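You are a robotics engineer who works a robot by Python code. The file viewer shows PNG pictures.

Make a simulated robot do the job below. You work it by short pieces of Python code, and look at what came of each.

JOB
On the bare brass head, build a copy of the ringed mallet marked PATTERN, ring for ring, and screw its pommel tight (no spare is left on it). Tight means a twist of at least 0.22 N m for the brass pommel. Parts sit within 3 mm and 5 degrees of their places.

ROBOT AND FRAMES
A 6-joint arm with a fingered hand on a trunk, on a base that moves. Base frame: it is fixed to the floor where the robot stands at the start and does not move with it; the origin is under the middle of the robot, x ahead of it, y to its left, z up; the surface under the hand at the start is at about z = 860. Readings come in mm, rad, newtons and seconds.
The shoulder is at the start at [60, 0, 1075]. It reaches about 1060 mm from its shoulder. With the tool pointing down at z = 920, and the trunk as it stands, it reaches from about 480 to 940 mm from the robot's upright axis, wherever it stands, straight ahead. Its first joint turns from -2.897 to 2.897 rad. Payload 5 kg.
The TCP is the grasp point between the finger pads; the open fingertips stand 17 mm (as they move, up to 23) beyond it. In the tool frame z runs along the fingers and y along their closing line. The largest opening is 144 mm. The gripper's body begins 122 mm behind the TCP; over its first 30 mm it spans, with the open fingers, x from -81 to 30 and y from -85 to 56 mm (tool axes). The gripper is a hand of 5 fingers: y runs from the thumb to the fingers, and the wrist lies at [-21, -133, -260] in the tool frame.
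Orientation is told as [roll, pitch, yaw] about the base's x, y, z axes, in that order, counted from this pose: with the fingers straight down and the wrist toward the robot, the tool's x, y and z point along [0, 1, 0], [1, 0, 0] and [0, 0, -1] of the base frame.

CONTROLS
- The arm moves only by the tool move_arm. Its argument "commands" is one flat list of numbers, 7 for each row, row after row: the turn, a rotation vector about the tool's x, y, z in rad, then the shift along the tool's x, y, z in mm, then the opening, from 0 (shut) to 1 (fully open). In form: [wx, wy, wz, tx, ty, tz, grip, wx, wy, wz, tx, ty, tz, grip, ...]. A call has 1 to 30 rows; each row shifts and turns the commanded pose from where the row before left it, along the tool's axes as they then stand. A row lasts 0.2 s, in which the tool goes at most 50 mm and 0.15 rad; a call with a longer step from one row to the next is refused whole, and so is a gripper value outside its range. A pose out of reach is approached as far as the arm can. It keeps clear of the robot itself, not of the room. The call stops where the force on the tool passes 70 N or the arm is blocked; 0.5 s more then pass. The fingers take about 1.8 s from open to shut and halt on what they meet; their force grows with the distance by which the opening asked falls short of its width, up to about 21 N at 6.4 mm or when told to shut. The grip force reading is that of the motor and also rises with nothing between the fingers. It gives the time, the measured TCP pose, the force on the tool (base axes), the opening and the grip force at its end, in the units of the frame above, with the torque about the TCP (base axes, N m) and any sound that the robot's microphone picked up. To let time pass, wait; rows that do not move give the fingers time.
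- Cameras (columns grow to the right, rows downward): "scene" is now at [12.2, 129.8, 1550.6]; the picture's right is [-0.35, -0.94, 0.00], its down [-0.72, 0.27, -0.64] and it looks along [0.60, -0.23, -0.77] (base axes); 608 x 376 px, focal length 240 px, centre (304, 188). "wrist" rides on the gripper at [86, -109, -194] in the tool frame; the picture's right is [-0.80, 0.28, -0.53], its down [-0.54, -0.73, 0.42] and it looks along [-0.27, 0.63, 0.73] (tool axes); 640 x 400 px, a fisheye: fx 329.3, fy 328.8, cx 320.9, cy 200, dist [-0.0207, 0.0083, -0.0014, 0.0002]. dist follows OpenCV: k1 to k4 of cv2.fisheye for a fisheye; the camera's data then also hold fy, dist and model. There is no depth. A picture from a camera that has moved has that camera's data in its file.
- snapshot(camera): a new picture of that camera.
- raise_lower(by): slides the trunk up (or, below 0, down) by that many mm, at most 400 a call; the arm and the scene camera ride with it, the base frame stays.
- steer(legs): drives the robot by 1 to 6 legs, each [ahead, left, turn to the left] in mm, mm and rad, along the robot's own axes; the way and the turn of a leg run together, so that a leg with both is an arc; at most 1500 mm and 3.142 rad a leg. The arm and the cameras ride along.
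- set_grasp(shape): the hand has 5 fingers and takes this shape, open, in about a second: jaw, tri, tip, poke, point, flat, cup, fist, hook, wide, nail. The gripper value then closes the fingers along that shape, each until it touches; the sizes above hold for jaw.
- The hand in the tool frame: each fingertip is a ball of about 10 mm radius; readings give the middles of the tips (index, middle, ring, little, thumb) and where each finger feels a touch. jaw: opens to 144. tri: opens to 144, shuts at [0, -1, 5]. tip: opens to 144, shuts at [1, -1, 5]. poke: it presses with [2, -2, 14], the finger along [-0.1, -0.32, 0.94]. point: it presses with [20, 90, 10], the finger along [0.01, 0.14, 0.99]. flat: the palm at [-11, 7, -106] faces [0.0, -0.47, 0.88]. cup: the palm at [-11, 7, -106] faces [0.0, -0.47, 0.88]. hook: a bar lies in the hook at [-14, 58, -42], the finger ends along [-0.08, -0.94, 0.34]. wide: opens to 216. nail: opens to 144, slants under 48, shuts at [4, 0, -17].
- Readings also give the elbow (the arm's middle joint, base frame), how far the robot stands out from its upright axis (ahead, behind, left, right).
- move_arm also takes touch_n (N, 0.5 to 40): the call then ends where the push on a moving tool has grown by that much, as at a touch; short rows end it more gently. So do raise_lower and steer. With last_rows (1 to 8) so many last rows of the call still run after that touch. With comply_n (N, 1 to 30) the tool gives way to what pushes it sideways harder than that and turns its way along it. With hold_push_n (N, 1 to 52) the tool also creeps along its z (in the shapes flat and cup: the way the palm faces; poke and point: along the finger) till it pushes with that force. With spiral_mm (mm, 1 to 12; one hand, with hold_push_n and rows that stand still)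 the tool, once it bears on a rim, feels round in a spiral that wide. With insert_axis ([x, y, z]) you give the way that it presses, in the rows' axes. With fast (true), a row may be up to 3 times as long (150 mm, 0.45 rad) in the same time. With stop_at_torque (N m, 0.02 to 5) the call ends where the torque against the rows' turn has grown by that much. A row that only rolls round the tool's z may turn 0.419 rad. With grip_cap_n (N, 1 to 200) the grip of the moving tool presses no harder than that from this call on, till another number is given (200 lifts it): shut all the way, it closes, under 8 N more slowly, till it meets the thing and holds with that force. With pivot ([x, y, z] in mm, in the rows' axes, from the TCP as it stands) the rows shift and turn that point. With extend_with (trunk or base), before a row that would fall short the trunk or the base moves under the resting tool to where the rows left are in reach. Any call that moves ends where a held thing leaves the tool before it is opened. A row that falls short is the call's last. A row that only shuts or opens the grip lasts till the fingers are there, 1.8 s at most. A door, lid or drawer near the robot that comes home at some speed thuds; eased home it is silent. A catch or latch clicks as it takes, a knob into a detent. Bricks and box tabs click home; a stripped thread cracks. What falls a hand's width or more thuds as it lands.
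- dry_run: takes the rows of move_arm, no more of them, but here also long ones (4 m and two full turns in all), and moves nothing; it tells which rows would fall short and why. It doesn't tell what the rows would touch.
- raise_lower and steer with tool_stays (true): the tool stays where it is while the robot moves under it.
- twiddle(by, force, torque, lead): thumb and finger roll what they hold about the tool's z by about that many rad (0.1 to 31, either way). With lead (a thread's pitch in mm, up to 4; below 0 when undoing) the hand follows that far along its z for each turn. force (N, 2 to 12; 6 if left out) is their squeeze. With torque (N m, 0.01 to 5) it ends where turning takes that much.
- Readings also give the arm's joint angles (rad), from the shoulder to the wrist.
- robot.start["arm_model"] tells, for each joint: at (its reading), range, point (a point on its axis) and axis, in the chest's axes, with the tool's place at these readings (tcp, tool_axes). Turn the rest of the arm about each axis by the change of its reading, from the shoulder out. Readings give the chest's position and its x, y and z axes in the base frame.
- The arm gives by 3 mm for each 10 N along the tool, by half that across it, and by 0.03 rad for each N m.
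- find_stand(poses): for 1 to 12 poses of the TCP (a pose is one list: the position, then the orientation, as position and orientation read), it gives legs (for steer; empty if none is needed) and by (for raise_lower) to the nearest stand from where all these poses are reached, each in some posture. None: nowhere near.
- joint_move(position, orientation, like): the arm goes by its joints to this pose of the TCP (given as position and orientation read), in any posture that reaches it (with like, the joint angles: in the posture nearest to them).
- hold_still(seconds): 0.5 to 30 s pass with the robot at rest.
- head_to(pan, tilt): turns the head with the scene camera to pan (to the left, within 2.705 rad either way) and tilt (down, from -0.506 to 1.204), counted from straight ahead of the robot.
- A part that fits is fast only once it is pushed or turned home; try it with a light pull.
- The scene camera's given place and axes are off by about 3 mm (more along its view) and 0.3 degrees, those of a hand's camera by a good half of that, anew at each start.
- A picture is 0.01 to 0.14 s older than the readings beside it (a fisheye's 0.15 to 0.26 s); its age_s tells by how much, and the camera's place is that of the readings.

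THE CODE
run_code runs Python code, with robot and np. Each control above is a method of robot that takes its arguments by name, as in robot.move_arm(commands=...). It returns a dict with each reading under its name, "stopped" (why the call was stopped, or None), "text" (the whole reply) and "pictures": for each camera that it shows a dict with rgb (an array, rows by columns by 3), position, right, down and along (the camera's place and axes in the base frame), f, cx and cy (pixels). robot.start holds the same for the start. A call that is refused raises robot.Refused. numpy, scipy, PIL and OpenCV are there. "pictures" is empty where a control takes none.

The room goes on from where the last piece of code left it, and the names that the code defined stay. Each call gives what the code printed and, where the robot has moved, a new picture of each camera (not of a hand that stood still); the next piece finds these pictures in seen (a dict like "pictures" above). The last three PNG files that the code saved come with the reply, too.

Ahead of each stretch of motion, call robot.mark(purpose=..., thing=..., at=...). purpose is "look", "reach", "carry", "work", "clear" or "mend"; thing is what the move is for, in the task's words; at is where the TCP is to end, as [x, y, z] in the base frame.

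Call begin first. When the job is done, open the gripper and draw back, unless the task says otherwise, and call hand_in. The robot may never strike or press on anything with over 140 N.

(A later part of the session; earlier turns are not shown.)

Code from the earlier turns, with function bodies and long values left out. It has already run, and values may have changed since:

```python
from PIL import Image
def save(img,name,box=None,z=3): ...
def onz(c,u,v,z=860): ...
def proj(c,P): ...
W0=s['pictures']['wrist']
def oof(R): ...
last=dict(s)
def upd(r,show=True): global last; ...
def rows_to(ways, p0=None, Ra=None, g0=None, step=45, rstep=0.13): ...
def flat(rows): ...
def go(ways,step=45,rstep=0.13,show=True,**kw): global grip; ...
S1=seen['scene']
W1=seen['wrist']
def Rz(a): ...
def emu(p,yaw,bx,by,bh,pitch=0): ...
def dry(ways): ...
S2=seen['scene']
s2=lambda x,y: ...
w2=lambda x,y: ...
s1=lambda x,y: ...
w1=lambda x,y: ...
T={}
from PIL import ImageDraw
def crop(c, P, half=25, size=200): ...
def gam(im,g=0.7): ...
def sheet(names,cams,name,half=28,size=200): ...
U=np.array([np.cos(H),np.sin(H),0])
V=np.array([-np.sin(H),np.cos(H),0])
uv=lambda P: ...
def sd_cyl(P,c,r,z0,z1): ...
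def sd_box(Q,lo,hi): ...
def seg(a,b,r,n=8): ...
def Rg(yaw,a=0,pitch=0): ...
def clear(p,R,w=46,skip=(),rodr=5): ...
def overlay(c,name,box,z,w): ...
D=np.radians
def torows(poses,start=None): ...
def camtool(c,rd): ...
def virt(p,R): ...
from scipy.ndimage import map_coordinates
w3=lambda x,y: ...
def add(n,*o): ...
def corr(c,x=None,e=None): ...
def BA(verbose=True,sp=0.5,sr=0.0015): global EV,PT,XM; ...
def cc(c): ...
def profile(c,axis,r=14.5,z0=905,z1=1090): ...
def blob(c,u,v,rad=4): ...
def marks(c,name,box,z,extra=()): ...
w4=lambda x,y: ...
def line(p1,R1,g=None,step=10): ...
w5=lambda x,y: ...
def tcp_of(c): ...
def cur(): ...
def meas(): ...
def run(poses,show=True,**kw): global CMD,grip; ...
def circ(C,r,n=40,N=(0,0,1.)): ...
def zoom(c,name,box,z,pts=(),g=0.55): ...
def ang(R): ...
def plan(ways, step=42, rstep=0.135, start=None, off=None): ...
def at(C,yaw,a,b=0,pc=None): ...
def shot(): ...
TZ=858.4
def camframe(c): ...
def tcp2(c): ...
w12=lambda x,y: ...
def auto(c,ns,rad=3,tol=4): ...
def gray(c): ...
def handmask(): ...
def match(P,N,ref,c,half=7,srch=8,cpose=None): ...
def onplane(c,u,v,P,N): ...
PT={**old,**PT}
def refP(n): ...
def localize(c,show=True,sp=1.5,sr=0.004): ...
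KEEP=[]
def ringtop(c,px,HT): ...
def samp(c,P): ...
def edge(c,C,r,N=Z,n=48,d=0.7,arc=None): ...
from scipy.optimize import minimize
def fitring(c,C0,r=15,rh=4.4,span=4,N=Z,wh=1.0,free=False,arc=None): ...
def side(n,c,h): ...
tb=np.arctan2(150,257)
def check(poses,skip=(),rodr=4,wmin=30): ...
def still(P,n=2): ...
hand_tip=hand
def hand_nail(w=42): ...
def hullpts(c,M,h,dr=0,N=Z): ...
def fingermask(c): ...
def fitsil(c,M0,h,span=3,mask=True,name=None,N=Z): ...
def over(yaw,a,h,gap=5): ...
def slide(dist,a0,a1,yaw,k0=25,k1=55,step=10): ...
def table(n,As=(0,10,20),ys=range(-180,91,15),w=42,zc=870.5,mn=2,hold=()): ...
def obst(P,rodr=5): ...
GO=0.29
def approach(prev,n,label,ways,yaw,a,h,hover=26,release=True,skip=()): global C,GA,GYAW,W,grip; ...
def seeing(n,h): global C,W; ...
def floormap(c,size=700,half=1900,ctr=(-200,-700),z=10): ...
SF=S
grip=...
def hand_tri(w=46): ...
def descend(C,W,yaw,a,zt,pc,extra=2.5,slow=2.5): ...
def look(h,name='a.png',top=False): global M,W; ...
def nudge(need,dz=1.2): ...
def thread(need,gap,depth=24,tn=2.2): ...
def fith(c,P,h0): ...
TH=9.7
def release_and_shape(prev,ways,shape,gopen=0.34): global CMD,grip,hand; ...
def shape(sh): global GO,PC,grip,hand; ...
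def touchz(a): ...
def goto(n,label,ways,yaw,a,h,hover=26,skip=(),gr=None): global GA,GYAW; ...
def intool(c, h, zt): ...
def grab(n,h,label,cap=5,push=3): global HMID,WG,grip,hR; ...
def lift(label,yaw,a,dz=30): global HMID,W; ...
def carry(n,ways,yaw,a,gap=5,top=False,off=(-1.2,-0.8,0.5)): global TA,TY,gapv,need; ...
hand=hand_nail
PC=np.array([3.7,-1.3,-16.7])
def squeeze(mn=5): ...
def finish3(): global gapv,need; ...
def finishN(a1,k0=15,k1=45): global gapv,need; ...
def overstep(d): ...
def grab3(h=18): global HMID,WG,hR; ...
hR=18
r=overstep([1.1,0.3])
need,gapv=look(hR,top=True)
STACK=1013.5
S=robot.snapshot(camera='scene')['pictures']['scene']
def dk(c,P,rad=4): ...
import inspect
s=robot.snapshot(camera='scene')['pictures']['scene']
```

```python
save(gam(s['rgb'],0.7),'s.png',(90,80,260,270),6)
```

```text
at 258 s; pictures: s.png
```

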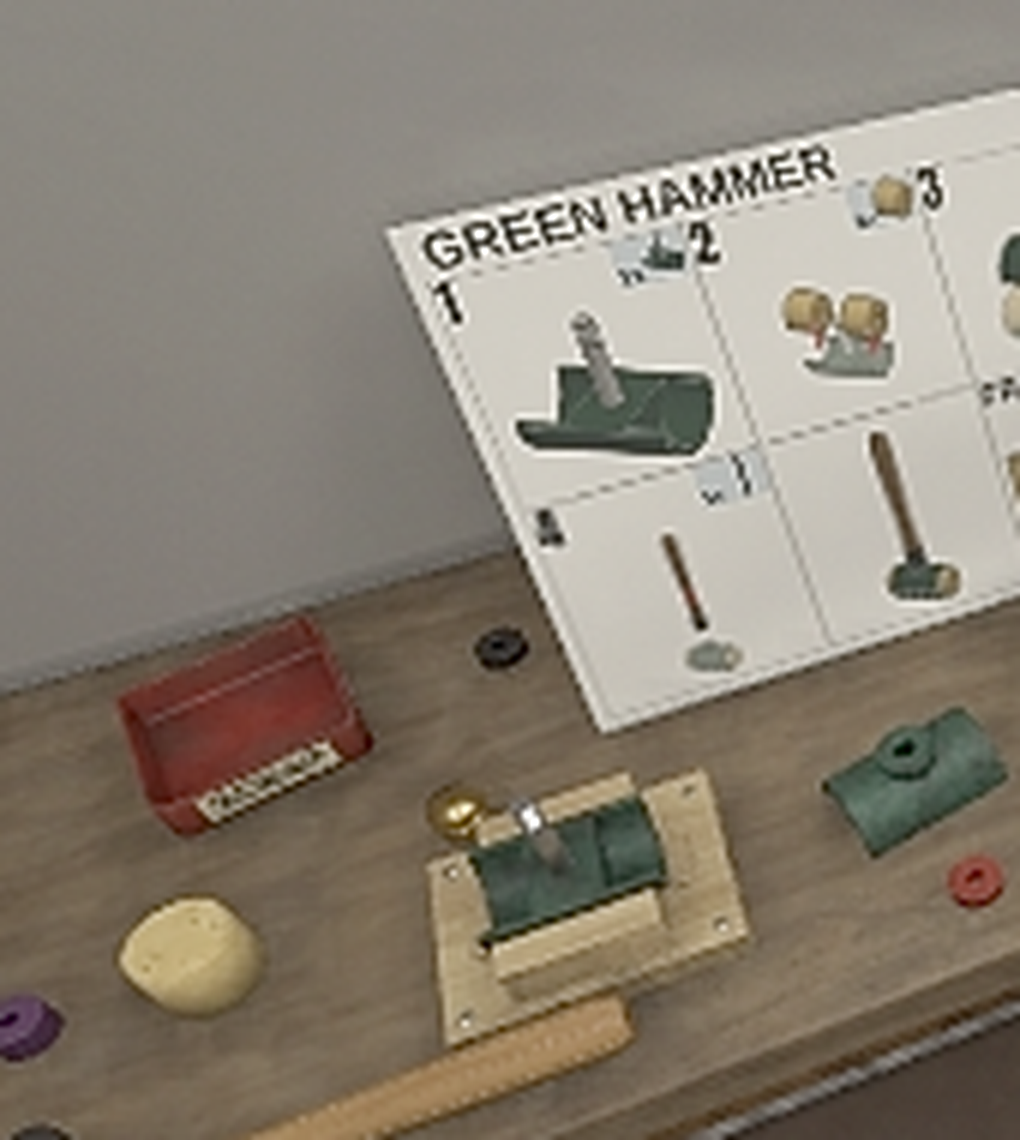

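```python
print(tb, np.degrees(tb), hand is hand_tri, hand_tip is hand, STACK)
Pb=733*U+322*V; T['blkB']=np.array([Pb[0],Pb[1],868.]); print(T['blkB'])
_ob4=obst
OPENW=True
def obst(P,rodr=5):
    o=_ob4(P,rodr)
    if OPENW:
        Q=np.stack([P@U,P@V,P[:,2]],1)
        a=(Q[:,0]-633)*np.sin(tb)+(Q[:,2]-859)*np.cos(tb);b=(Q[:,0]-633)*np.cos(tb)-(Q[:,2]-859)*np.sin(tb)
        o['board']=sd_box(np.stack([a,Q[:,1],b],1),[0,-148,0],[308,275,12])
        o['bfoot']=sd_box(Q,[636,-148,850],[831,275,865])
    o['wall']=831-P@U
    return o
hand0,PC0=hand,PC
hand=hand_nail;PC=np.array([3.7,-1.3,-16.7])
for OPENW in (True,False):
  print('open',OPENW)
  for b in (0,-4,4):
    for a in (-30,-25,-20,-15,-10,0,7,12,18):
        L=[]
        for y in range(-150,31,10):
            p=at([*T['blkB'][:2],870.5],y,a,b);c,k=clear(p,Rg(D(y),D(a),D(b)),42,skip=('_blkB','bfoot'),rodr=4)
            if c>0: L.append('%d:%d%s'%(y,c,k[:3]))
        if L: print(' pitch',b,'lean',a,' '.join(L))
OPENW=True
hand,PC=hand0,PC0
```

```text
0.5283163448899532 30.27029680997231 True False 1013.5
[797.1  75.1 868. ]
open True
 pitch 0 lean -30 -70:4tra -60:8tra -50:13tra -40:11wal -30:11wal -20:13wal -10:17wal 0:23wal 10:17boa 20:6boa
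 pitch 0 lean -25 -60:3boa -50:7boa -40:10boa -30:11wal -20:13wal -10:15boa 0:13boa 10:10boa 20:3boa
 pitch 0 lean -20 -40:1boa -30:2boa -20:4boa -10:3boa 0:2boa
 pitch -4 lean -30 -60:4tra -50:10tra -40:13wal -30:13wal -20:15wal -10:19wal 0:21boa 10:16boa 20:4boa
 pitch -4 lean -25 -70:1boa -60:3boa -50:6boa -40:9boa -30:11boa -20:13boa -10:13boa 0:11boa 10:7boa 20:1boa
 pitch -4 lean -20 -30:2boa -20:2boa -10:2boa
 pitch -4 lean 12 -120:2tra
 pitch -4 lean 18 -120:1tra
 pitch 4 lean -30 -70:8boa -60:12tra -50:12wal -40:10wal -30:9wal -20:11wal -10:15wal 0:21wal 10:17tra 20:7boa
 pitch 4 lean -25 -60:4boa -50:8boa -40:10wal -30:10wal -20:11wal -10:15wal 0:16boa 10:13boa 20:5boa
 pitch 4 lean -20 -40:1boa -30:4boa -20:5boa -10:5boa 0:4boa 10:1boa
open False
 pitch 0 lean -30 -10:4boa 0:5boa 10:6boa 20:2boa
 pitch 0 lean -25 10:1boa 20:1boa
 pitch -4 lean -30 -10:4boa 0:3boa 10:4boa 20:1boa
 pitch 4 lean -30 -10:5boa 0:6boa 10:8boa 20:2boa
 pitch 4 lean -25 0:1boa 10:3boa 20:2boa
at 258 s; pictures: none, as the robot has not moved
```

```python
print(len(KEEP))
seen_ids=set();L=[]
for i,c_ in enumerate(KEEP):
    if id(c_) in seen_ids or c_.get('model')!='fisheye': continue
    seen_ids.add(id(c_))
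    try:
        p,R=tcp2(c_);L.append((i,np.round(p,1),np.round(ang(R),1)))
    except Exception as e: print(i,e)
for l in L[-60:]: print(*l)
```

```text
67
7 [ 408.1 -418.  1081.5] [-44.9  18.2   0.3]
8 [ 407.8 -419.1 1062.5] [-44.9  18.2   0.4]
9 [ 407.6 -418.9  934.9] [-44.9  18.3   0. ]
10 [ 480.2 -356.1  913.4] [179.8  20.    0.1]
11 [ 481.5 -349.3  876.9] [179.6  20.1   0.3]
12 [ 580.6 -564.8  896.2] [-22.1   5.3   0.2]
13 [ 581.4 -567.5  876.5] [-22.2   5.5  -0.2]
14 [ 581.  -566.5  877.4] [-22.1   5.3  -0.1]
15 [ 576.7 -565.3  896.6] [-22.1   5.5   0.1]
16 [ 576.3 -562.8  853.2] [-22.3   5.4  -0. ]
17 [ 575.6 -562.4  885.2] [-22.2   4.8   0.3]
18 [ 411.1 -417.3 1071.6] [-37.6   4.9  -0.2]
19 [ 409.1 -417.9 1046.4] [-38.    4.9   0.1]
20 [ 411.7 -415.   927. ] [-38.   20.7   0.2]
21 [ 561.5 -391.3  881.9] [-73.9  19.7   0. ]
22 [ 562.6 -390.7  854.4] [-74.   19.8  -0.1]
23 [ 562.7 -387.8  884.3] [-74.   19.7  -0. ]
24 [ 415.4 -417.1 1076.2] [-47.8  19.7   0.1]
25 [ 412.  -413.4 1069.3] [-47.8  19.7   0.1]
26 [-100.3 -320.5  530. ] [-92.2   0.   37.8]
27 [-104.5 -297.3   55.3] [-60.1   0.2   0.1]
28 [-100.7 -298.    18.5] [-60.2   0.2   0.1]
29 [ 389.2 -436.7 1104.5] [-37.6  -0.    0.2]
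30 [ 406.7 -417.5 1096.3] [-37.5  -0.    0.2]
31 [ 408.5 -416.6 1095.3] [-37.5   0.    0.2]
32 [ 408.4 -417.  1071.5] [-37.5  -0.    0.2]
33 [ 408.1 -416.1  981.2] [-37.6  -0.    0.1]
34 [ 540.  -467.2  883. ] [-93.9   7.2   0.1]
35 [ 545.2 -472.   854.5] [-94.    7.2   0.1]
36 [ 543.2 -471.7  852.1] [-94.    7.3  -0.1]
37 [ 542.4 -470.8  883. ] [-94.    7.2   0. ]
38 [ 407.8 -421.5 1072.6] [-41.7   7.    0.2]
39 [ 407.4 -420.4 1046.5] [-41.9   7.1   0.3]
40 [ 409.5 -417.6  953.4] [-41.8  19.6   0.3]
41 [ 509.3 -259.8  905.6] [-15.3   0.2   0.3]
42 [ 508.2 -261.4  877.5] [-15.3   0.2   0.3]
43 [ 408.5 -416.5 1095.1] [-38.1   0.2   0.3]
44 [ 409.2 -418.2 1094.9] [-38.    0.1   0.4]
45 [ 409.5 -417.6 1069.3] [-38.    0.    0.4]
46 [ 409.3 -416.6  985. ] [-38.    0.1   0.2]
47 [ 526.8 -620.4  880.4] [-50.1   7.2   0.1]
48 [ 531.1 -620.6  853.2] [-50.    7.2   0.1]
49 [ 527.5 -621.3  851.8] [-50.    7.1  -0. ]
50 [ 527.2 -621.1  881. ] [-50.    7.2   0. ]
51 [ 405.  -419.  1074.6] [-41.9   7.    0.3]
52 [ 409.4 -419.8 1072.5] [-41.9   7.    0.6]
53 [ 410.  -420.8 1055.6] [-41.9   7.1   0.5]
54 [ 409.6 -419.8 1048.7] [-41.9   7.1   0.4]
55 [ 409.  -419.5  983.5] [-42.2  13.9   0.2]
56 [ 407.7 -583.9  908.6] [-12.2   0.2   0. ]
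57 [ 409.7 -594.8  877.3] [-12.1   0.4   0.1]
58 [ 410.2 -594.3  877.3] [-12.1   0.4   0.1]
59 [ 409.8 -589.2  878. ] [-12.1   0.2  -0. ]
60 [ 409.6 -589.3  878.1] [-12.1   0.2  -0. ]
61 [ 410.3 -418.9 1098.7] [-37.7  -0.3   0.4]
62 [ 408.7 -418.8 1095.6] [-37.7  -0.2   0.4]
63 [ 408.6 -418.7 1091.7] [-37.6  -0.2   0.4]
64 [ 407.9 -419.2 1079.8] [-37.6  -0.2   0.4]
65 [ 409.7 -418.1 1071.3] [-37.6  -0.2   0.4]
66 [ 409.6 -418.5 1013.5] [-37.6  -0.2   0.5]
at 258 s; pictures: none, as the robot has not moved
```

```python
ims=[]
for i in (48,49,50,22):
    c_=KEEP[i];p,R=tcp2(c_);q=proj(cc(c_),p+R@np.array([3.7,-1.3,-12]))[0].astype(int)
    zoom(c_,'t.png',(q[0]-55,q[1]-55,q[0]+55,q[1]+55),5.5,[p+R@np.array([3.7,-1.3,-16.7])]);ims.append(np.array(Image.open('t.png')))
Image.fromarray(np.vstack([np.hstack(ims[:2]),np.hstack(ims[2:])])).save('a.png')
for i in (35,36,48,49):
    c_=KEEP[i];h_=hand;hand=hand_nail;pc=PC;PC=np.array([3.7,-1.3,-16.7]);print(i,intool(c_,TH,touchz(7))[0]);hand=h_;PC=pc
```

```text
35 [ 0.9 -3.1 -9.3]
36 [ 3.  -1.6 -9. ]
48 [ 0.8 -1.5 -9.3]
49 [ 2.5 -1.9 -9.1]
at 258 s; pictures: t.png, a.png
```

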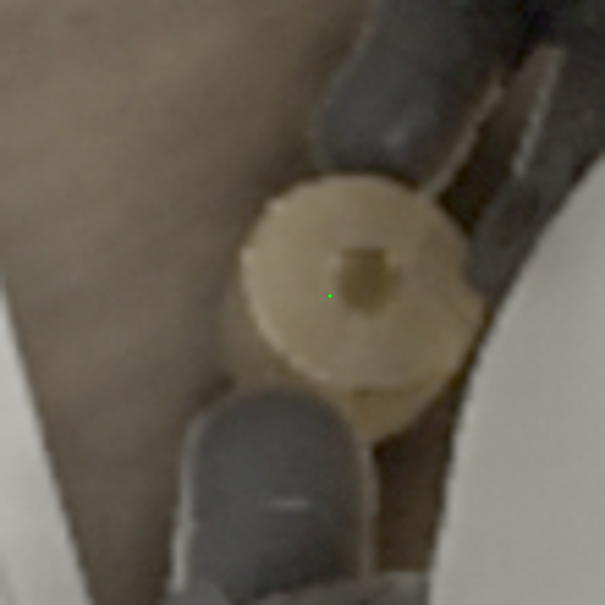

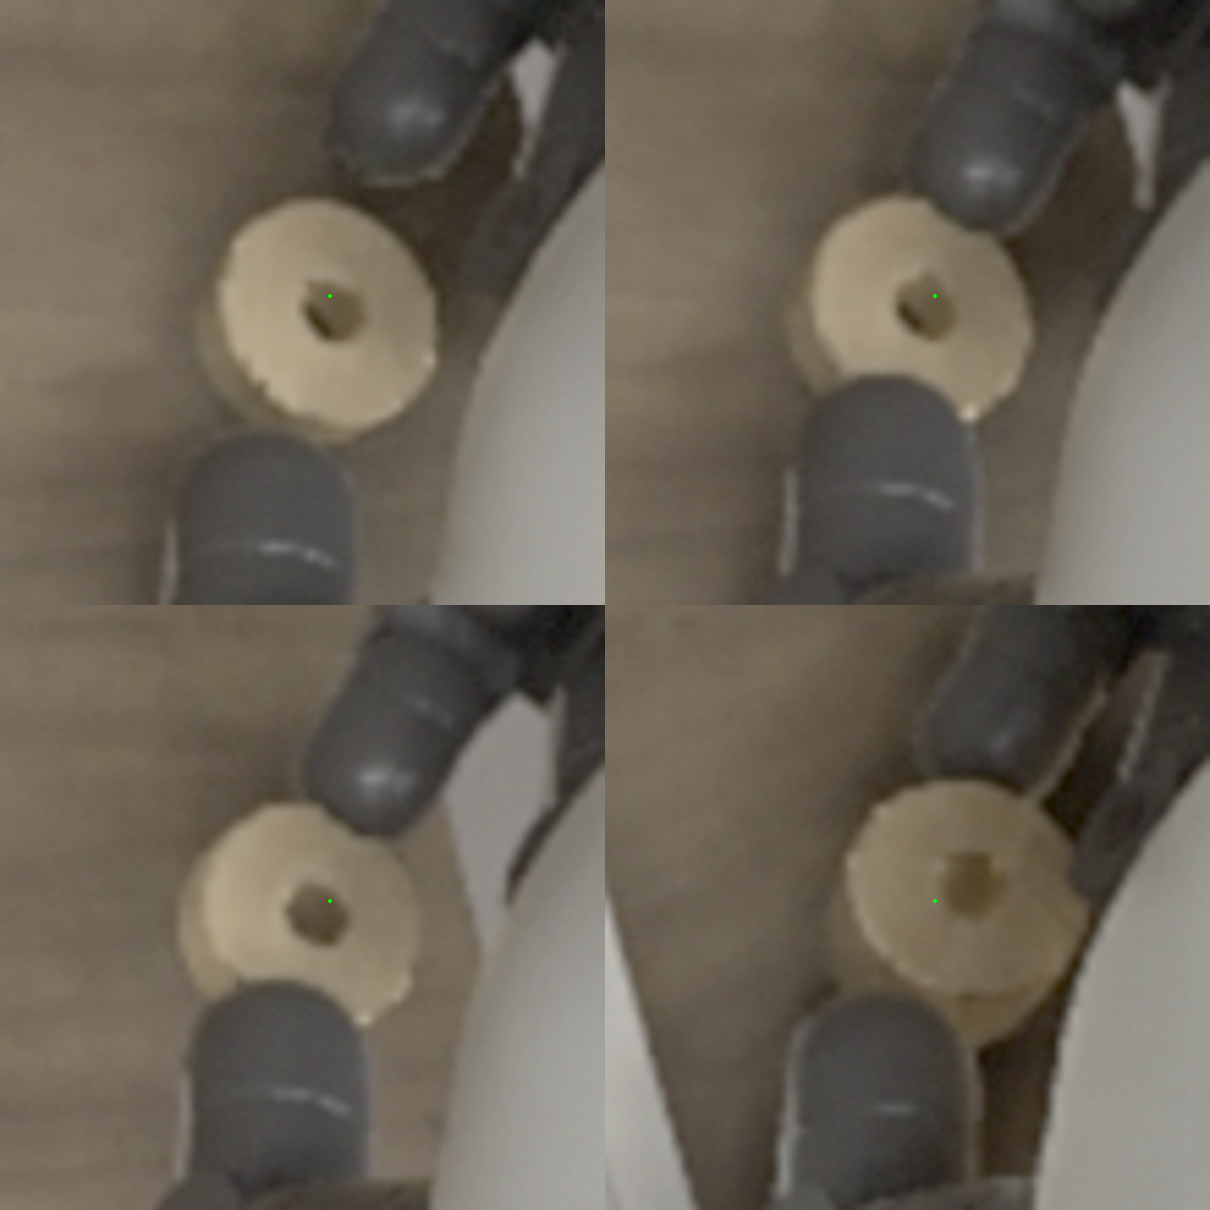

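```python
p,R=cur();print(p,ang(R),grip)
ok=release_and_shape('thick red ring',[(p[0],p[1],1085,-38,0),(p[0]+6,p[1]+14,1118,-36,-3)],'nail')
print(ok)
if ok:
    robot.mark(purpose='reach',thing='thin black ring',at=[797.,72.,858.])
    shape('nail')
    def touchz(a):
        if hand is hand_nail:
            return TZ+11.7*np.cos(D(a))+5.8*abs(np.sin(D(a)))-(16.7*np.cos(D(a))+3.7*np.sin(D(a)))
        return TZ+17.7
    print(touchz(7),touchz(20),touchz(-25))
    GYAW,GA=-8,-25
    g=at([*T['blkB'][:2],870],GYAW,GA);g[2]=touchz(GA);print(g,uv(g))
    for dv,dz in((0,0),(5,8),(10,16),(20,30),(35,45),(40,60),(50,80),(0,26)):
        print(dv,dz,clear(g+dv*V+[0,0,dz],Rg(D(GYAW),D(GA)),42,skip=('_blkB',),rodr=4))
    B=lambda u,v,z:tuple(u*U[:2]+v*V[:2])+(z,)
    h1=g+35*V+[0,0,45]
    P=plan([(*B(535,-100,1110),-30,-8,0,0.6),(*B(570,200,1060),-18,-18,0,GO),(*B(650,365,985),-10,-24,0,GO),(*h1,GYAW,GA,0,GO)],step=42,off=np.array([-1.2,0,1.5]))
    check(P,wmin=42)
```

```text
[ 408.8 -419.8 1015.5] [-38.   0.  -0.] 0.0
4 rows 19rod 19rod 19rod 31rod | every row is in reach
t 259.7 stop: None | pos [407.3, -418.0, 1015.4] aim [ 408.8 -419.8 1015.5] ang [-37.8  -0.3   0.2] F [0.1, 1.3, 0.6] M [-0.01, 0.01, 0.0] w 48.5 gf 0.1
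  tips [12.6, 34.5, 4.3] [0.6, -36.2, 3.5] ['mean force: [-0.01, 0.26, 0.07]']
True
853.6931948629441 854.4197791970544 857.8833345513533
[796.9  64.6 857.9] [736.1 312.  857.9]
0 0 (14, 'board')
5 8 (18, 'wall')
10 16 (18, 'wall')
20 30 (18, 'wall')
35 45 (18, 'wall')
40 60 (18, 'wall')
50 80 (18, 'wall')
0 26 (12, 'board')
20 rows 76rod 89rod 105rod 127rod 147boar 144boar 141boar 137boar 131boar 123boar 112boar 99boar 85boar 80boar 80boar 86grod 69boar 54boar 32wall 19wall | every row is in reach
at 262 s; pictures: scene, wrist
```

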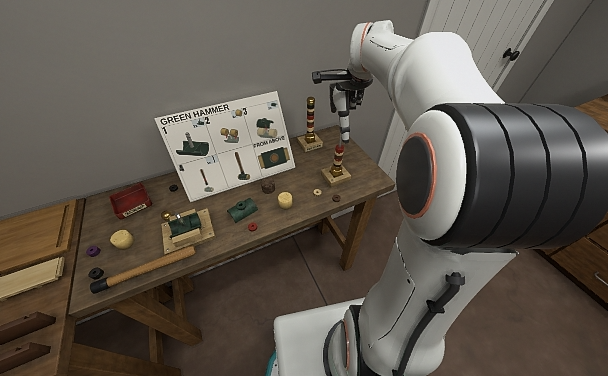

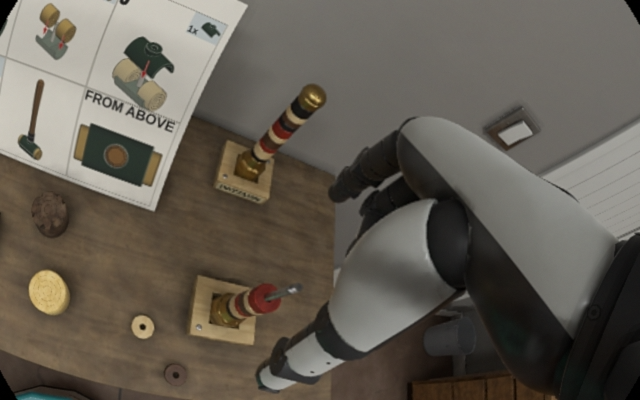

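```python
h1=g+38*V-12*U+[0,0,48]
P=plan([(*B(535,-100,1105),-30,-8,0,0.6),(*B(572,190,1045),-18,-18,0,GO),(*B(655,345,975),-10,-24,0,GO),(*h1,GYAW,GA,0,GO)],step=44,off=np.array([-1.2,0,1.5]))
if check(P,wmin=42):
    r=run(still(P,2))
    W=shot();EV[id(W)]=np.zeros(6);KEEP.append(W);WB=W
    zoom(W,'b.png',(0,0,640,400),2,np.vstack([circ(T['blkB'],15),[np.array(B(636,273,859))+(np.array(B(786,273,1122))-np.array(B(636,273,859)))*t for t in np.linspace(0,1,30)],[B(831,v,858.4) for v in range(200,560,15)]]))
    print(last['joint_angles'] if 'joint_angles' in last else last.keys())
```

```text
18 rows 75rod 89rod 105rod 129rod 142boar 138boar 134boar 127boar 119boar 107boar 91boar 75boar 65boar 63boar 64boar 44boar 40boar 31wall | every row is in reach
t 266.5 stop: None | pos [796.5, 107.3, 904.8] aim [796.3 104.4 907.4] ang [ -7.9 -25.    0.3] F [-0.2, 0.0, 0.3] M [0.0, -0.03, 0.02] w 41.1 gf 0.0
  tips [3.6, 31.9, -16.5] [1.8, -32.4, -17.9] ['mean force: [0.35, 0.01, 0.08]']
dict_keys(['stopped', 'text', 't', 'position', 'orientation', 'force', 'mean force', 'torque', 'gripper_width', 'gripper_force', 'shape', 'fingertips', 'joint angles', 'elbow', "joints allow a turn about the tool's z of", 'trunk travel left (down, up)', 'robot x, y, heading', 'stands out', 'chest position', 'chest axes', 'head pan, tilt', 'pictures'])
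at 267 s; pictures: scene, wrist, b.png
```

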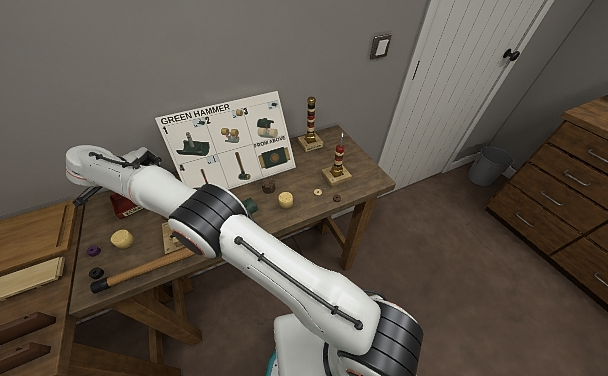

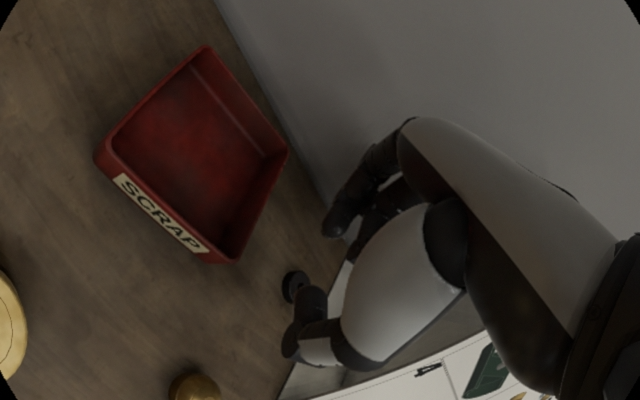

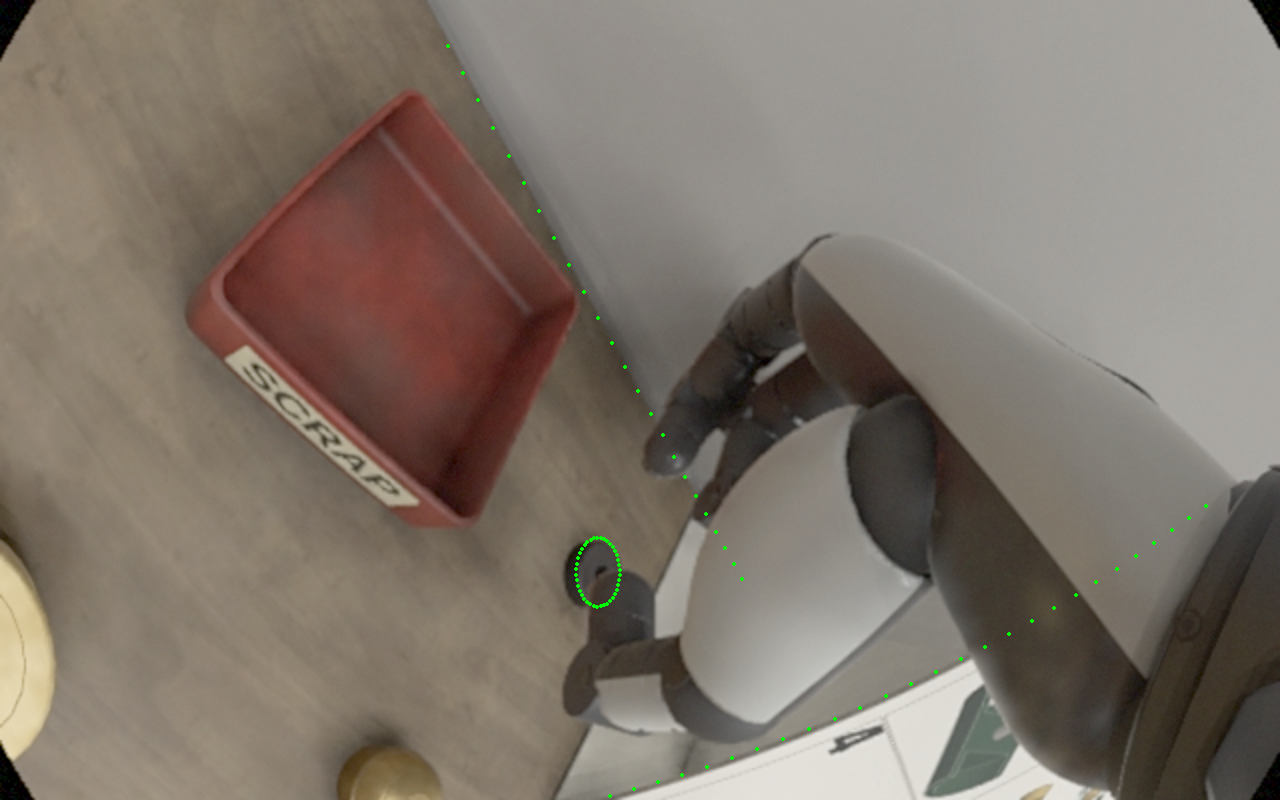

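```python
C,q_=fitring(W,[*T['blkB'][:2],TZ+TH],rh=4.1,span=5)
M_,dr,q2=fitsil(W,np.r_[C[:2],TZ+TH/2],TH,span=3,name='b.png')
print(C,uv(C),q_,M_,dr,q2,'off',cur()[0]-tcp2(W)[0])
zoom(W,'a.png',(255,220,365,400),6,np.vstack([circ(C,15),circ(C,4.2,16)]),g=0.45)
for px in [(347.5,260),(276,398),(293,365),(215,0),(325,205)]:
    print(px,uv(onz(cc(W),*px,TZ)))
for px in [(232,263),(205,262),(94,160)]: print('tray',uv(onz(cc(W),*px,TZ+1)))
for px in [(288,150),(206,46),(106,143),(238,259)]: print('traytop',uv(onz(cc(W),*px,TZ+35)))
```

```text
[796.6  73.9 868.1] [732.9 320.7 868.1] 2.171976452288259 [796.7  72.6 863.2] -0.24 1.94 off [-1.5 -3.3  1.9]
(347.5, 260) [819.8 265.9 858.4]
(276, 398) [644.5 271.9 858.4]
(293, 365) [679.7 271.8 858.4]
(215, 0) [836.  569.9 858.4]
(325, 205) [832.3 335.8 858.4]
tray [700.2 383.3 859.4]
tray [683.3 400.8 859.4]
tray [662.4 498.7 859.4]
traytop [779.3 424.3 893.4]
traytop [756.7 522.4 893.4]
traytop [659.2 500.6 893.4]
traytop [684.9 401.1 893.4]
at 267 s; pictures: b.png, a.png
```

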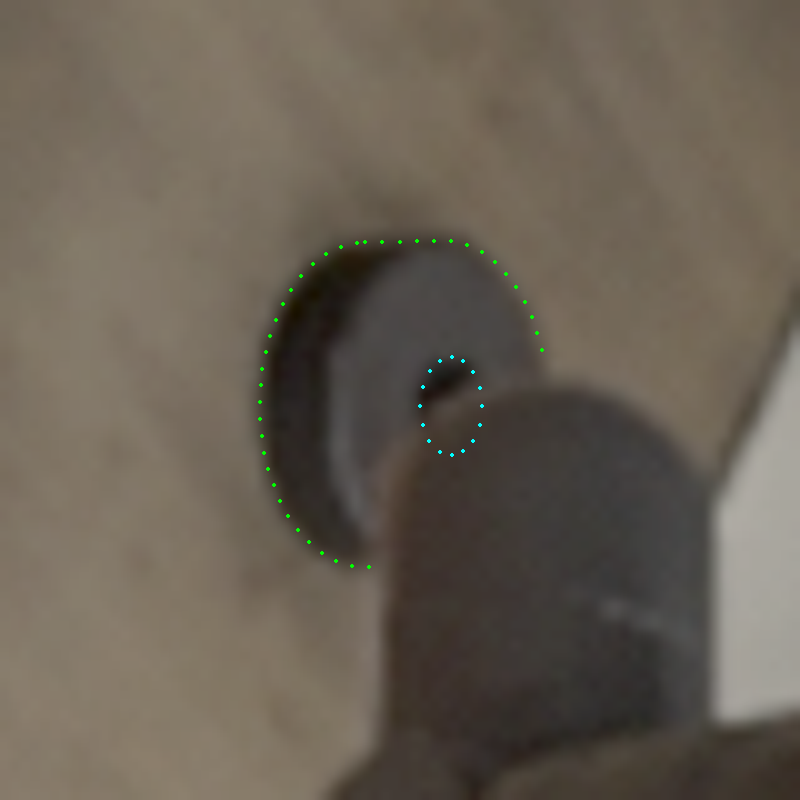

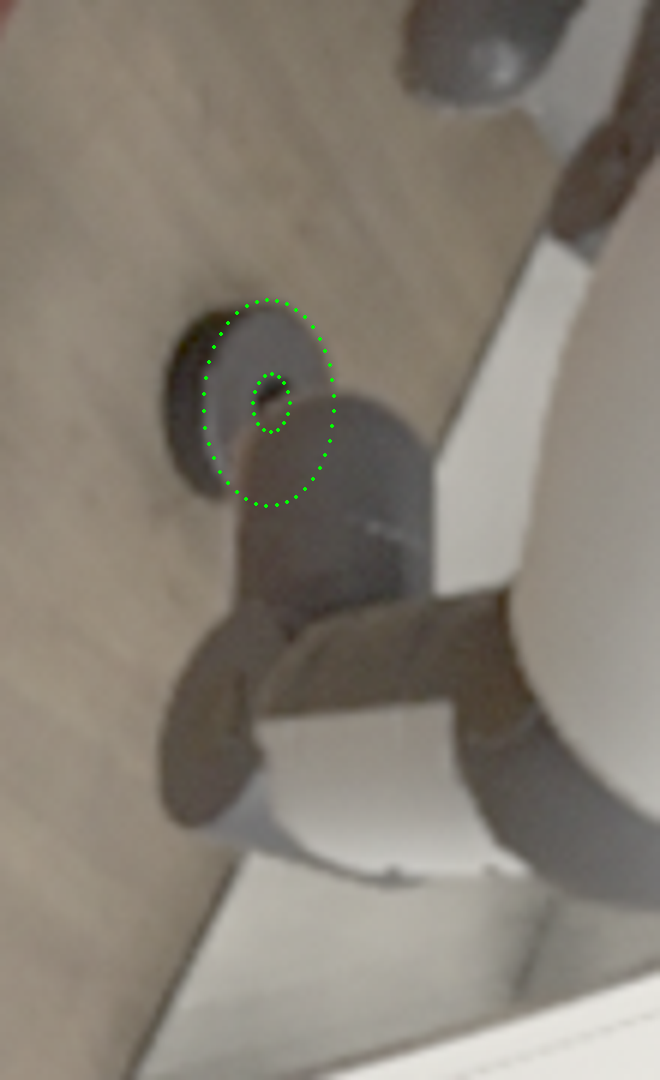

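```python
C=np.array([796.7,72.9,TZ+TH]);T['blkB']=C.copy()
xh=np.array([-np.sin(D(GYAW)),np.cos(D(GYAW)),0]);yh=np.array([np.cos(D(GYAW)),np.sin(D(GYAW)),0])
off=(cur()[0]-tcp2(W)[0])*np.array([1,0.8,1]);zt=touchz(GA);R=Rg(D(GYAW),D(GA))
g=at([C[0],C[1],0],GYAW,GA)+1.5*xh;g[2]=zt;q=g+off
P=plan([(*(q+12*xh+[0,0,22]),GYAW,GA,0,GO),(*(q+[0,0,3.5]),GYAW,GA,0,GO)],step=9)
P+=[(q+[0,0,z],R,GO) for z in (2.3,1.1,0,-1.1,-2.2,-3.3,-4.4)]
print([np.round(x[0]-q,1).tolist() for x in P])
check(P,skip=('_blkB','bfoot'),wmin=42)
r=run(P,touch_n=2.5)
WG=shot();EV[id(WG)]=np.zeros(6);KEEP.append(WG)
p,R=tcp2(WG);dz=p[2]-zt
M_,dr,q2=fitsil(WG,np.r_[(p+R@PC-1.5*xh)[:2],TZ+TH/2+dz],TH,span=4,name='a.png');e=M_-(p+R@PC)
print('tcp',p,'zt',zt,'ring',M_,dr,q2,'ex',e@xh,'ey',e@yh,'in tool',R.T@(M_-p),last.get('touch'))
```

```text
[[1.3, 36.0, 43.4], [1.5, 29.2, 38.5], [1.6, 22.7, 33.2], [1.7, 16.7, 27.3], [1.7, 11.1, 21.1], [1.2, 6.2, 14.4], [0.4, 1.9, 7.2], [0.0, 0.0, 3.5], [0.0, 0.0, 2.3], [0.0, 0.0, 1.1], [0.0, 0.0, 0.0], [0.0, 0.0, -1.1], [0.0, 0.0, -2.2], [0.0, 0.0, -3.3], [0.0, 0.0, -4.4]]
15 rows 28wall 26wall 22boar 20boar 18boar 16boar 13boar 11boar 11boar 11boar 11boar 11boar 11boar 11boar 11boar | every row is in reach
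t 270.9 stop: stopped in row 15: the force on the tool changed by as much as was asked; the commanded pose now lies on the row's line, as far along as the tool got | pos [793.6, 64.6, 858.8] aim [795.3  61.3 855.3] ang [ -8.  -25.    0.2] F [0.3, -0.7, 1.9] M [0.0, -0.04, 0.0] w 41.4 gf 0.1
  tips [2.4, 31.1, -16.0] [1.8, -32.4, -17.9] ['touch: [[6.8, 25.5, -5.1], -, -, -, -]', "stopped in row 15: the force on the tool changed by as much as was asked; the commanded pose now lies on the row's line, as far along as the tool got"]
tcp [795.3  63.  858.8] zt 857.8833345513533 ring [796.   73.6 864.2] -0.14 1.5 ex 0.21488164690048855 ey 0.4513831750890508 in tool [ 7.4 -0.8 -9.3] [[6.8, 25.5, -5.1], None, None, None, None]
at 271 s; pictures: scene, wrist, a.png
```

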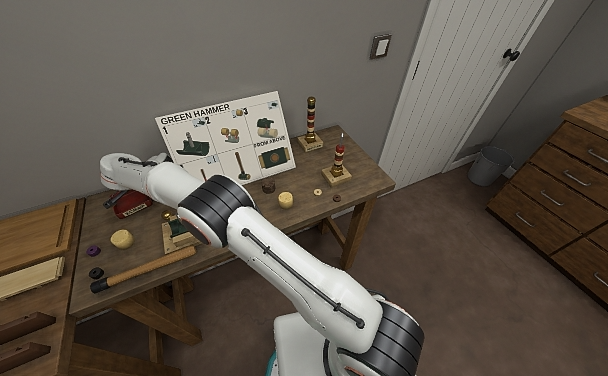

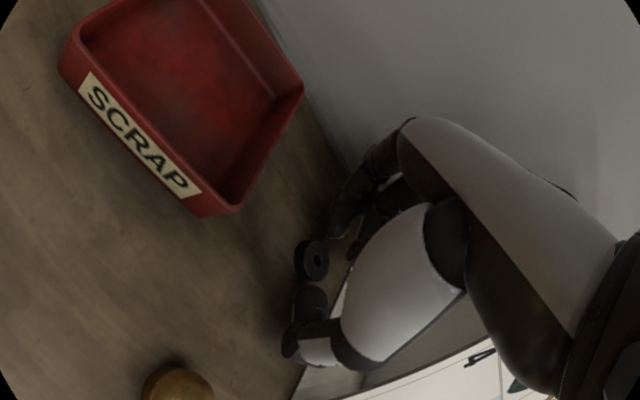

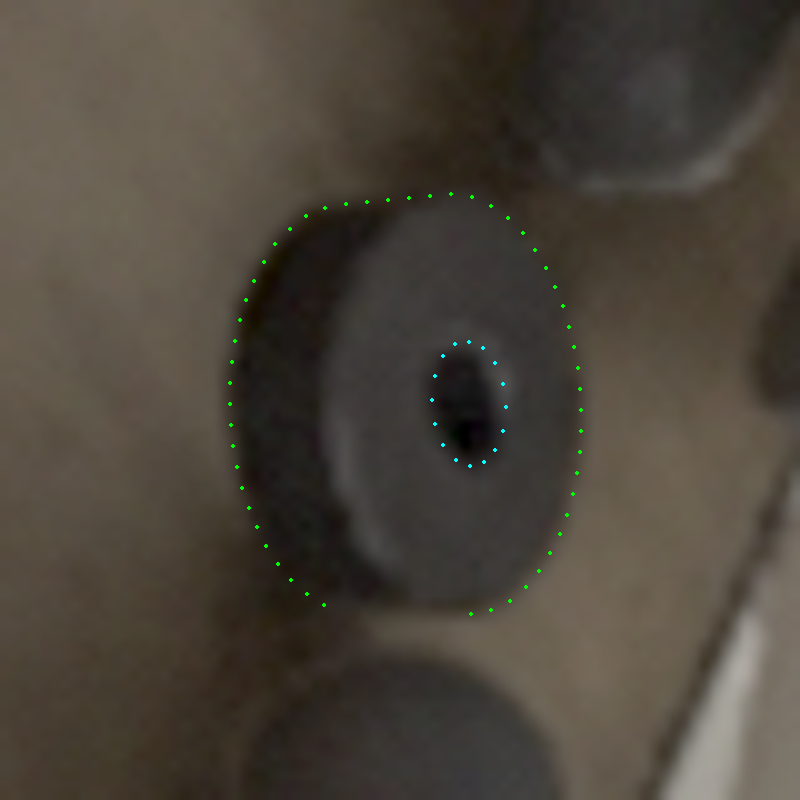

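```python
hR=TH
p,R=cur();d=1.9*xh
run([(p+d+[0,0,0.8],R,grip),(p+d,R,grip)],show=False);p,R=cur()
r=run([(p,R,0.0)],grip_cap_n=5,hold_push_n=3,insert_axis=[float(x) for x in R.T@np.array([0,0,-1.])])
WG=shot();EV[id(WG)]=np.zeros(6);KEEP.append(WG)
p,R=tcp2(WG);dz=p[2]-zt
M_,dr,q2=fitsil(WG,np.r_[(p+R@PC-1.5*xh)[:2],TZ+TH/2+dz],TH,span=4,name='a.png');e=M_-(p+R@PC)
HMID=R.T@(M_-p)
print('tcp',p,'zt',zt,'ring',M_,dr,q2,'ex',e@xh,'ey',e@yh,'in tool',HMID,last.get('touch'))
```

```text
t 274.1 stop: None | pos [794.0, 64.7, 858.4] aim [795.5  63.1 858.8] ang [ -8.  -25.    0.2] F [0.1, -1.7, 2.4] M [0.0, 0.0, 0.01] w 23.1 gf 5.1
  tips [4.3, 21.4, -16.0] [2.6, -23.3, -18.6] ['touch: [[5.7, 14.7, -11.2], -, -, -, [3.3, -14.4, -15.4]]']
tcp [795.   63.  859.3] zt 857.8833345513533 ring [795.7  72.4 864.6] -0.17 1.63 ex -0.9458609006530847 ey 0.5760361463635814 in tool [ 6.3 -0.7 -8.8] [[5.7, 14.7, -11.2], None, None, None, [3.3, -14.4, -15.4]]
at 274 s; pictures: scene, wrist, a.png
```

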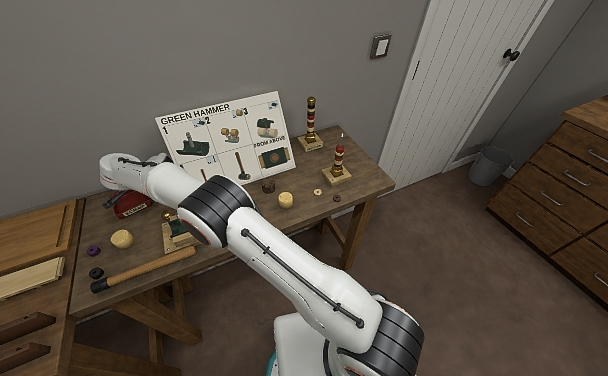

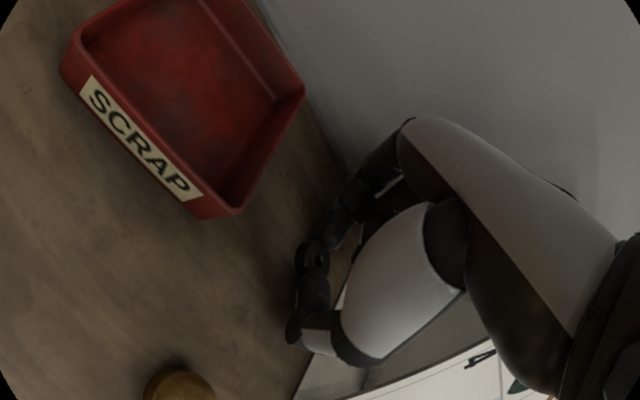

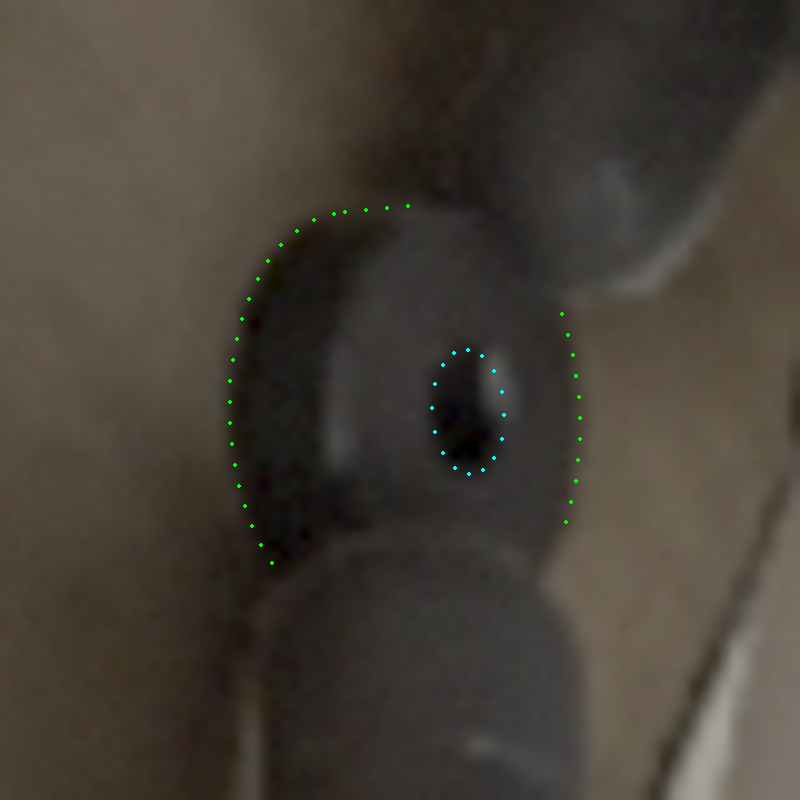

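```python
robot.mark(purpose='carry',thing='thin black ring',at=[408,-418,float(STACK)])
p,R=cur();Q=Rg(D(GYAW),D(GA))
P=[(p+[0,0,7],Q,0.),(p+3*xh+[0,0,14],Q,0.),(p+9*xh-2*U+[0,0,21],Q,0.),(p+17*xh-6*U+[0,0,28],Q,0.),(p+24*xh-11*U+[0,0,34],Q,0.)]
check(P,skip=('_blkB','bfoot'),wmin=23)
r=run(still(P,1))
W=shot();EV[id(W)]=np.zeros(6);KEEP.append(W);p,R=tcp2(W);M,dr,q_=fitsil(W,p+R@HMID,hR,name='a.png');Ct,_=fitring(W,p+R@HMID+[0,0,hR/2],rh=4.2,span=2);print('now sil',R.T@(M-p),dr,q_,'top',R.T@(Ct-[0,0,hR/2]-p),last.get('touch'))
```

```text
5 rows 13boar 14boar 16boar 18boar 20boar | every row is in reach
t 276.1 stop: None | pos [786.7, 93.4, 889.4] aim [786.9  91.9 892.4] ang [ -8.  -25.3   0. ] F [-0.5, 0.2, -0.2] M [-0.01, 0.01, 0.02] w 22.0 gf 4.8
  tips [3.6, 19.6, -16.5] [2.6, -23.3, -18.6] ['touch: [[5.2, 12.2, -15.4], -, -, -, [4.0, -14.2, -8.7]]']
now sil [ 7.4 -2.6 -9.3] 0.93 1.83 top [ 8.7 -3.6 -9.9] [[5.2, 12.2, -15.4], None, None, None, [4.0, -14.2, -8.7]]
at 276 s; pictures: scene, wrist, a.png
```

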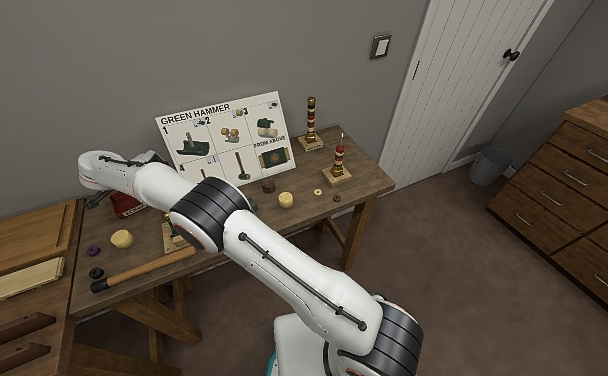

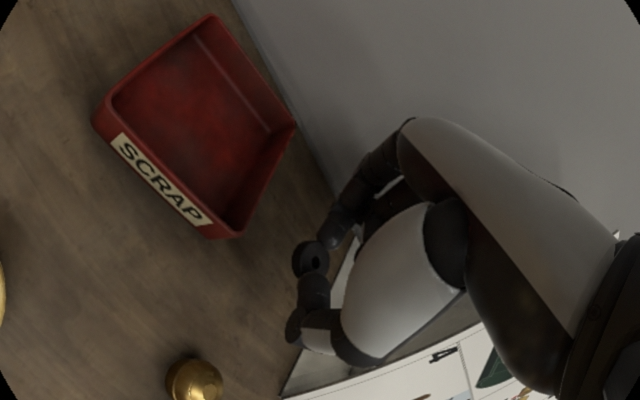

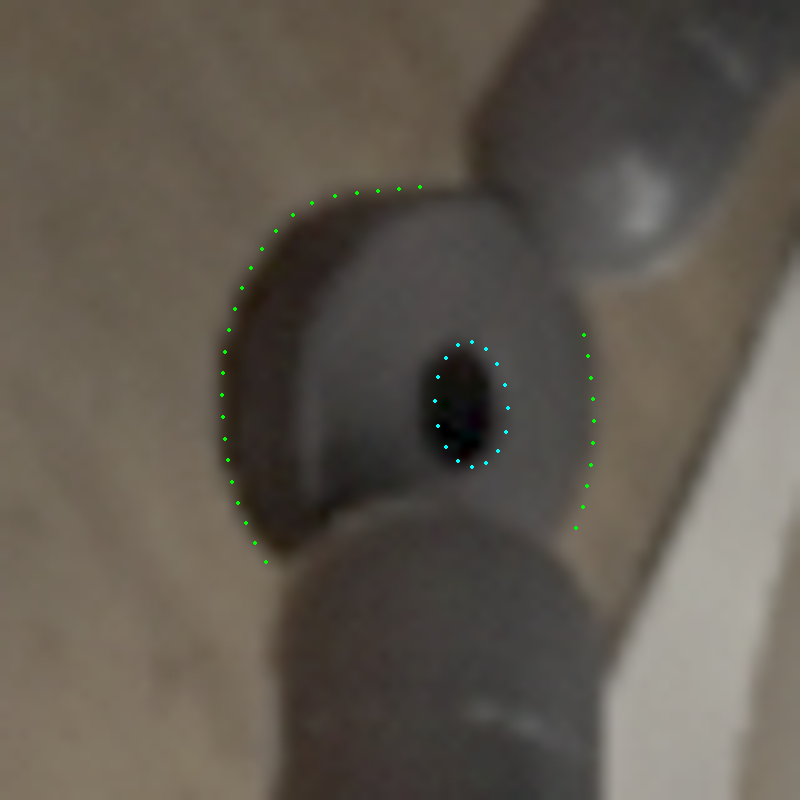

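```python
def fitpose(c,M0,h,name=None,ycon=None):
    im=c.setdefault('_s',np.sqrt(c['rgb'].astype(float)));m=fingermask(c)
    S=lambda q:np.stack([map_coordinates(im[...,k],[q[:,1],q[:,0]],order=1,mode='nearest') for k in range(3)],1)
    def curves(x):
        N=np.array([x[2],x[3],1.]);N/=np.linalg.norm(N);M=M0+[x[0],x[1],0]
        Q,n=hullpts(c,M,h,0,N);out=[(Q,n)]
        for r_,k in((14.6,60),(4.3,30)):
            q=proj(cc(c),circ(M+N*h/2,r_,k,N));d=np.roll(q,-1,0)-np.roll(q,1,0);n=np.c_[d[:,1],-d[:,0]];out.append((q,n/np.linalg.norm(n,axis=1)[:,None]))
        return np.vstack([o[0] for o in out]),np.vstack([o[1] for o in out]),M,N
    def sc_(x):
        Q,n,_,_=curves(x);ok=m[Q[:,1].round().astype(int).clip(0,399),Q[:,0].round().astype(int).clip(0,639)]==0
        return -np.sqrt(np.linalg.norm(S(Q+0.8*n)-S(Q-0.8*n),axis=1)+0.05)[ok].mean()
    best=None
    for a in(-.2,0,.2):
        for b in(-.2,0,.2):
            x=np.array([0,0,a,b]);so=minimize(sc_,x,method='Nelder-Mead',options=dict(initial_simplex=x+np.vstack([np.zeros(4),np.diag([.7,.7,.06,.06])]),xatol=.005,fatol=1e-5))
            if best is None or so.fun<best.fun: best=so
    Q,n,M,N=curves(best.x)
    if name:
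        q=proj(cc(c),M)[0];box=(int(q[0])-40,int(q[1])-40,int(q[0])+40,int(q[1])+40);z=10
        I=Image.fromarray(gam(c['rgb'],0.5)).crop(box).resize((800,800),Image.BICUBIC);d=ImageDraw.Draw(I)
        for u,v in Q[::2]: X=(u+.5-box[0])*z;Y=(v+.5-box[1])*z;d.ellipse([X-1.5,Y-1.5,X+1.5,Y+1.5],fill=(0,255,0))
        I.save(name)
    return M,N,-best.fun
M2,N2,q2=fitpose(W,M,TH,'a.png');print(M2,N2,q2,'tilt along xh,yh',np.degrees(np.arcsin(N2@xh)),np.degrees(np.arcsin(N2@yh)))
M3,N3,q3=fitpose(WG,M_,TH,'b.png');print('on bench',np.degrees(np.arcsin(N3@xh)),np.degrees(np.arcsin(N3@yh)),q3)
print('ring now uv',uv(M2))
_ob5=obst
ta=np.arctan2(779.3-684.9,424.3-401.1)
def obst(P,rodr=5):
    o=_ob5(P,rodr);Q=np.stack([P@U-684.9,P@V-401.1,P[:,2]],1);e1=np.array([94.4,23.2]);e1/=np.linalg.norm(e1);e2=np.array([-e1[1],e1[0]])
    o['tray']=sd_box(np.stack([Q[:,:2]@e1,Q[:,:2]@e2,Q[:,2]],1),[-4,-3,850],[101,106,895]);return o
for u_ in (670,685,700,715):
    for v_ in (340,350,360,370):
        Pp=u_*U+v_*V;res=[]
        for y in range(-130,31,10):
            p=at([Pp[0],Pp[1],870.5],y,5);res.append(clear(p,Rg(D(y),D(5)),42,skip=('_blkB','bfoot'),rodr=4)+(y,))
        res.sort(reverse=True);print(u_,v_,res[:4])
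```

```text
[787.5 104.5 894.6] [-0.1  0.   1. ] 1.700547357320135 tilt along xh,yh 1.1538675396985467 -6.6798979704338155
on bench -0.05990703433803159 1.5874134630985939 1.526807092010147
ring now uv [714.7 346.9 894.6]
670 340 [(3, 'board', -80), (-2, 'board', -70), (-3, 'board', -90), (-6, 'board', -60)]
670 350 [(13, 'board', -80), (7, 'board', -70), (4, 'board', -60), (4, 'board', -90)]
670 360 [(17, '_pommel', -70), (11, 'board', -60), (11, '_pommel', -80), (10, '_pommel', -90)]
670 370 [(19, '_pommel', -60), (12, 'board', -50), (12, '_pommel', -70), (10, '_pommel', -80)]
685 340 [(4, 'board', -90), (0, 'board', -80), (-5, 'board', -70), (-6, 'tray', -100)]
685 350 [(9, 'board', -80), (4, 'board', -70), (1, 'tray', -90), (-4, 'board', -60)]
685 360 [(12, 'tray', -70), (7, 'tray', -80), (5, 'board', -60), (-1, 'tray', -90)]
685 370 [(12, 'tray', -60), (8, 'tray', -70), (6, 'board', -50), (3, 'tray', -80)]
700 340 [(-3, 'board', -80), (-7, 'tray', -120), (-9, 'board', -70), (-10, 'tray', -90)]
700 350 [(0, 'board', -70), (-4, 'tray', -80), (-9, 'board', -60), (-12, 'tray', -130)]
700 360 [(1, 'tray', -70), (0, 'board', -60), (-7, 'tray', -80), (-10, 'board', -10)]
700 370 [(0, 'tray', -60), (0, 'board', -10), (0, 'board', -20), (-1, 'board', -50)]
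715 340 [(-4, 'tray', -120), (-6, 'tray', -80), (-7, 'tray', -110), (-8, 'tray', -90)]
715 350 [(-8, 'tray', -70), (-10, 'wall', -130), (-13, 'tray', -120), (-15, 'tray', -80)]
715 360 [(-7, 'board', -60), (-10, 'board', -20), (-10, 'board', -30), (-11, 'tray', -70)]
715 370 [(0, 'board', -20), (0, 'board', -30), (-2, 'board', -40), (-3, 'tray', -50)]
at 276 s; pictures: a.png, b.png
```

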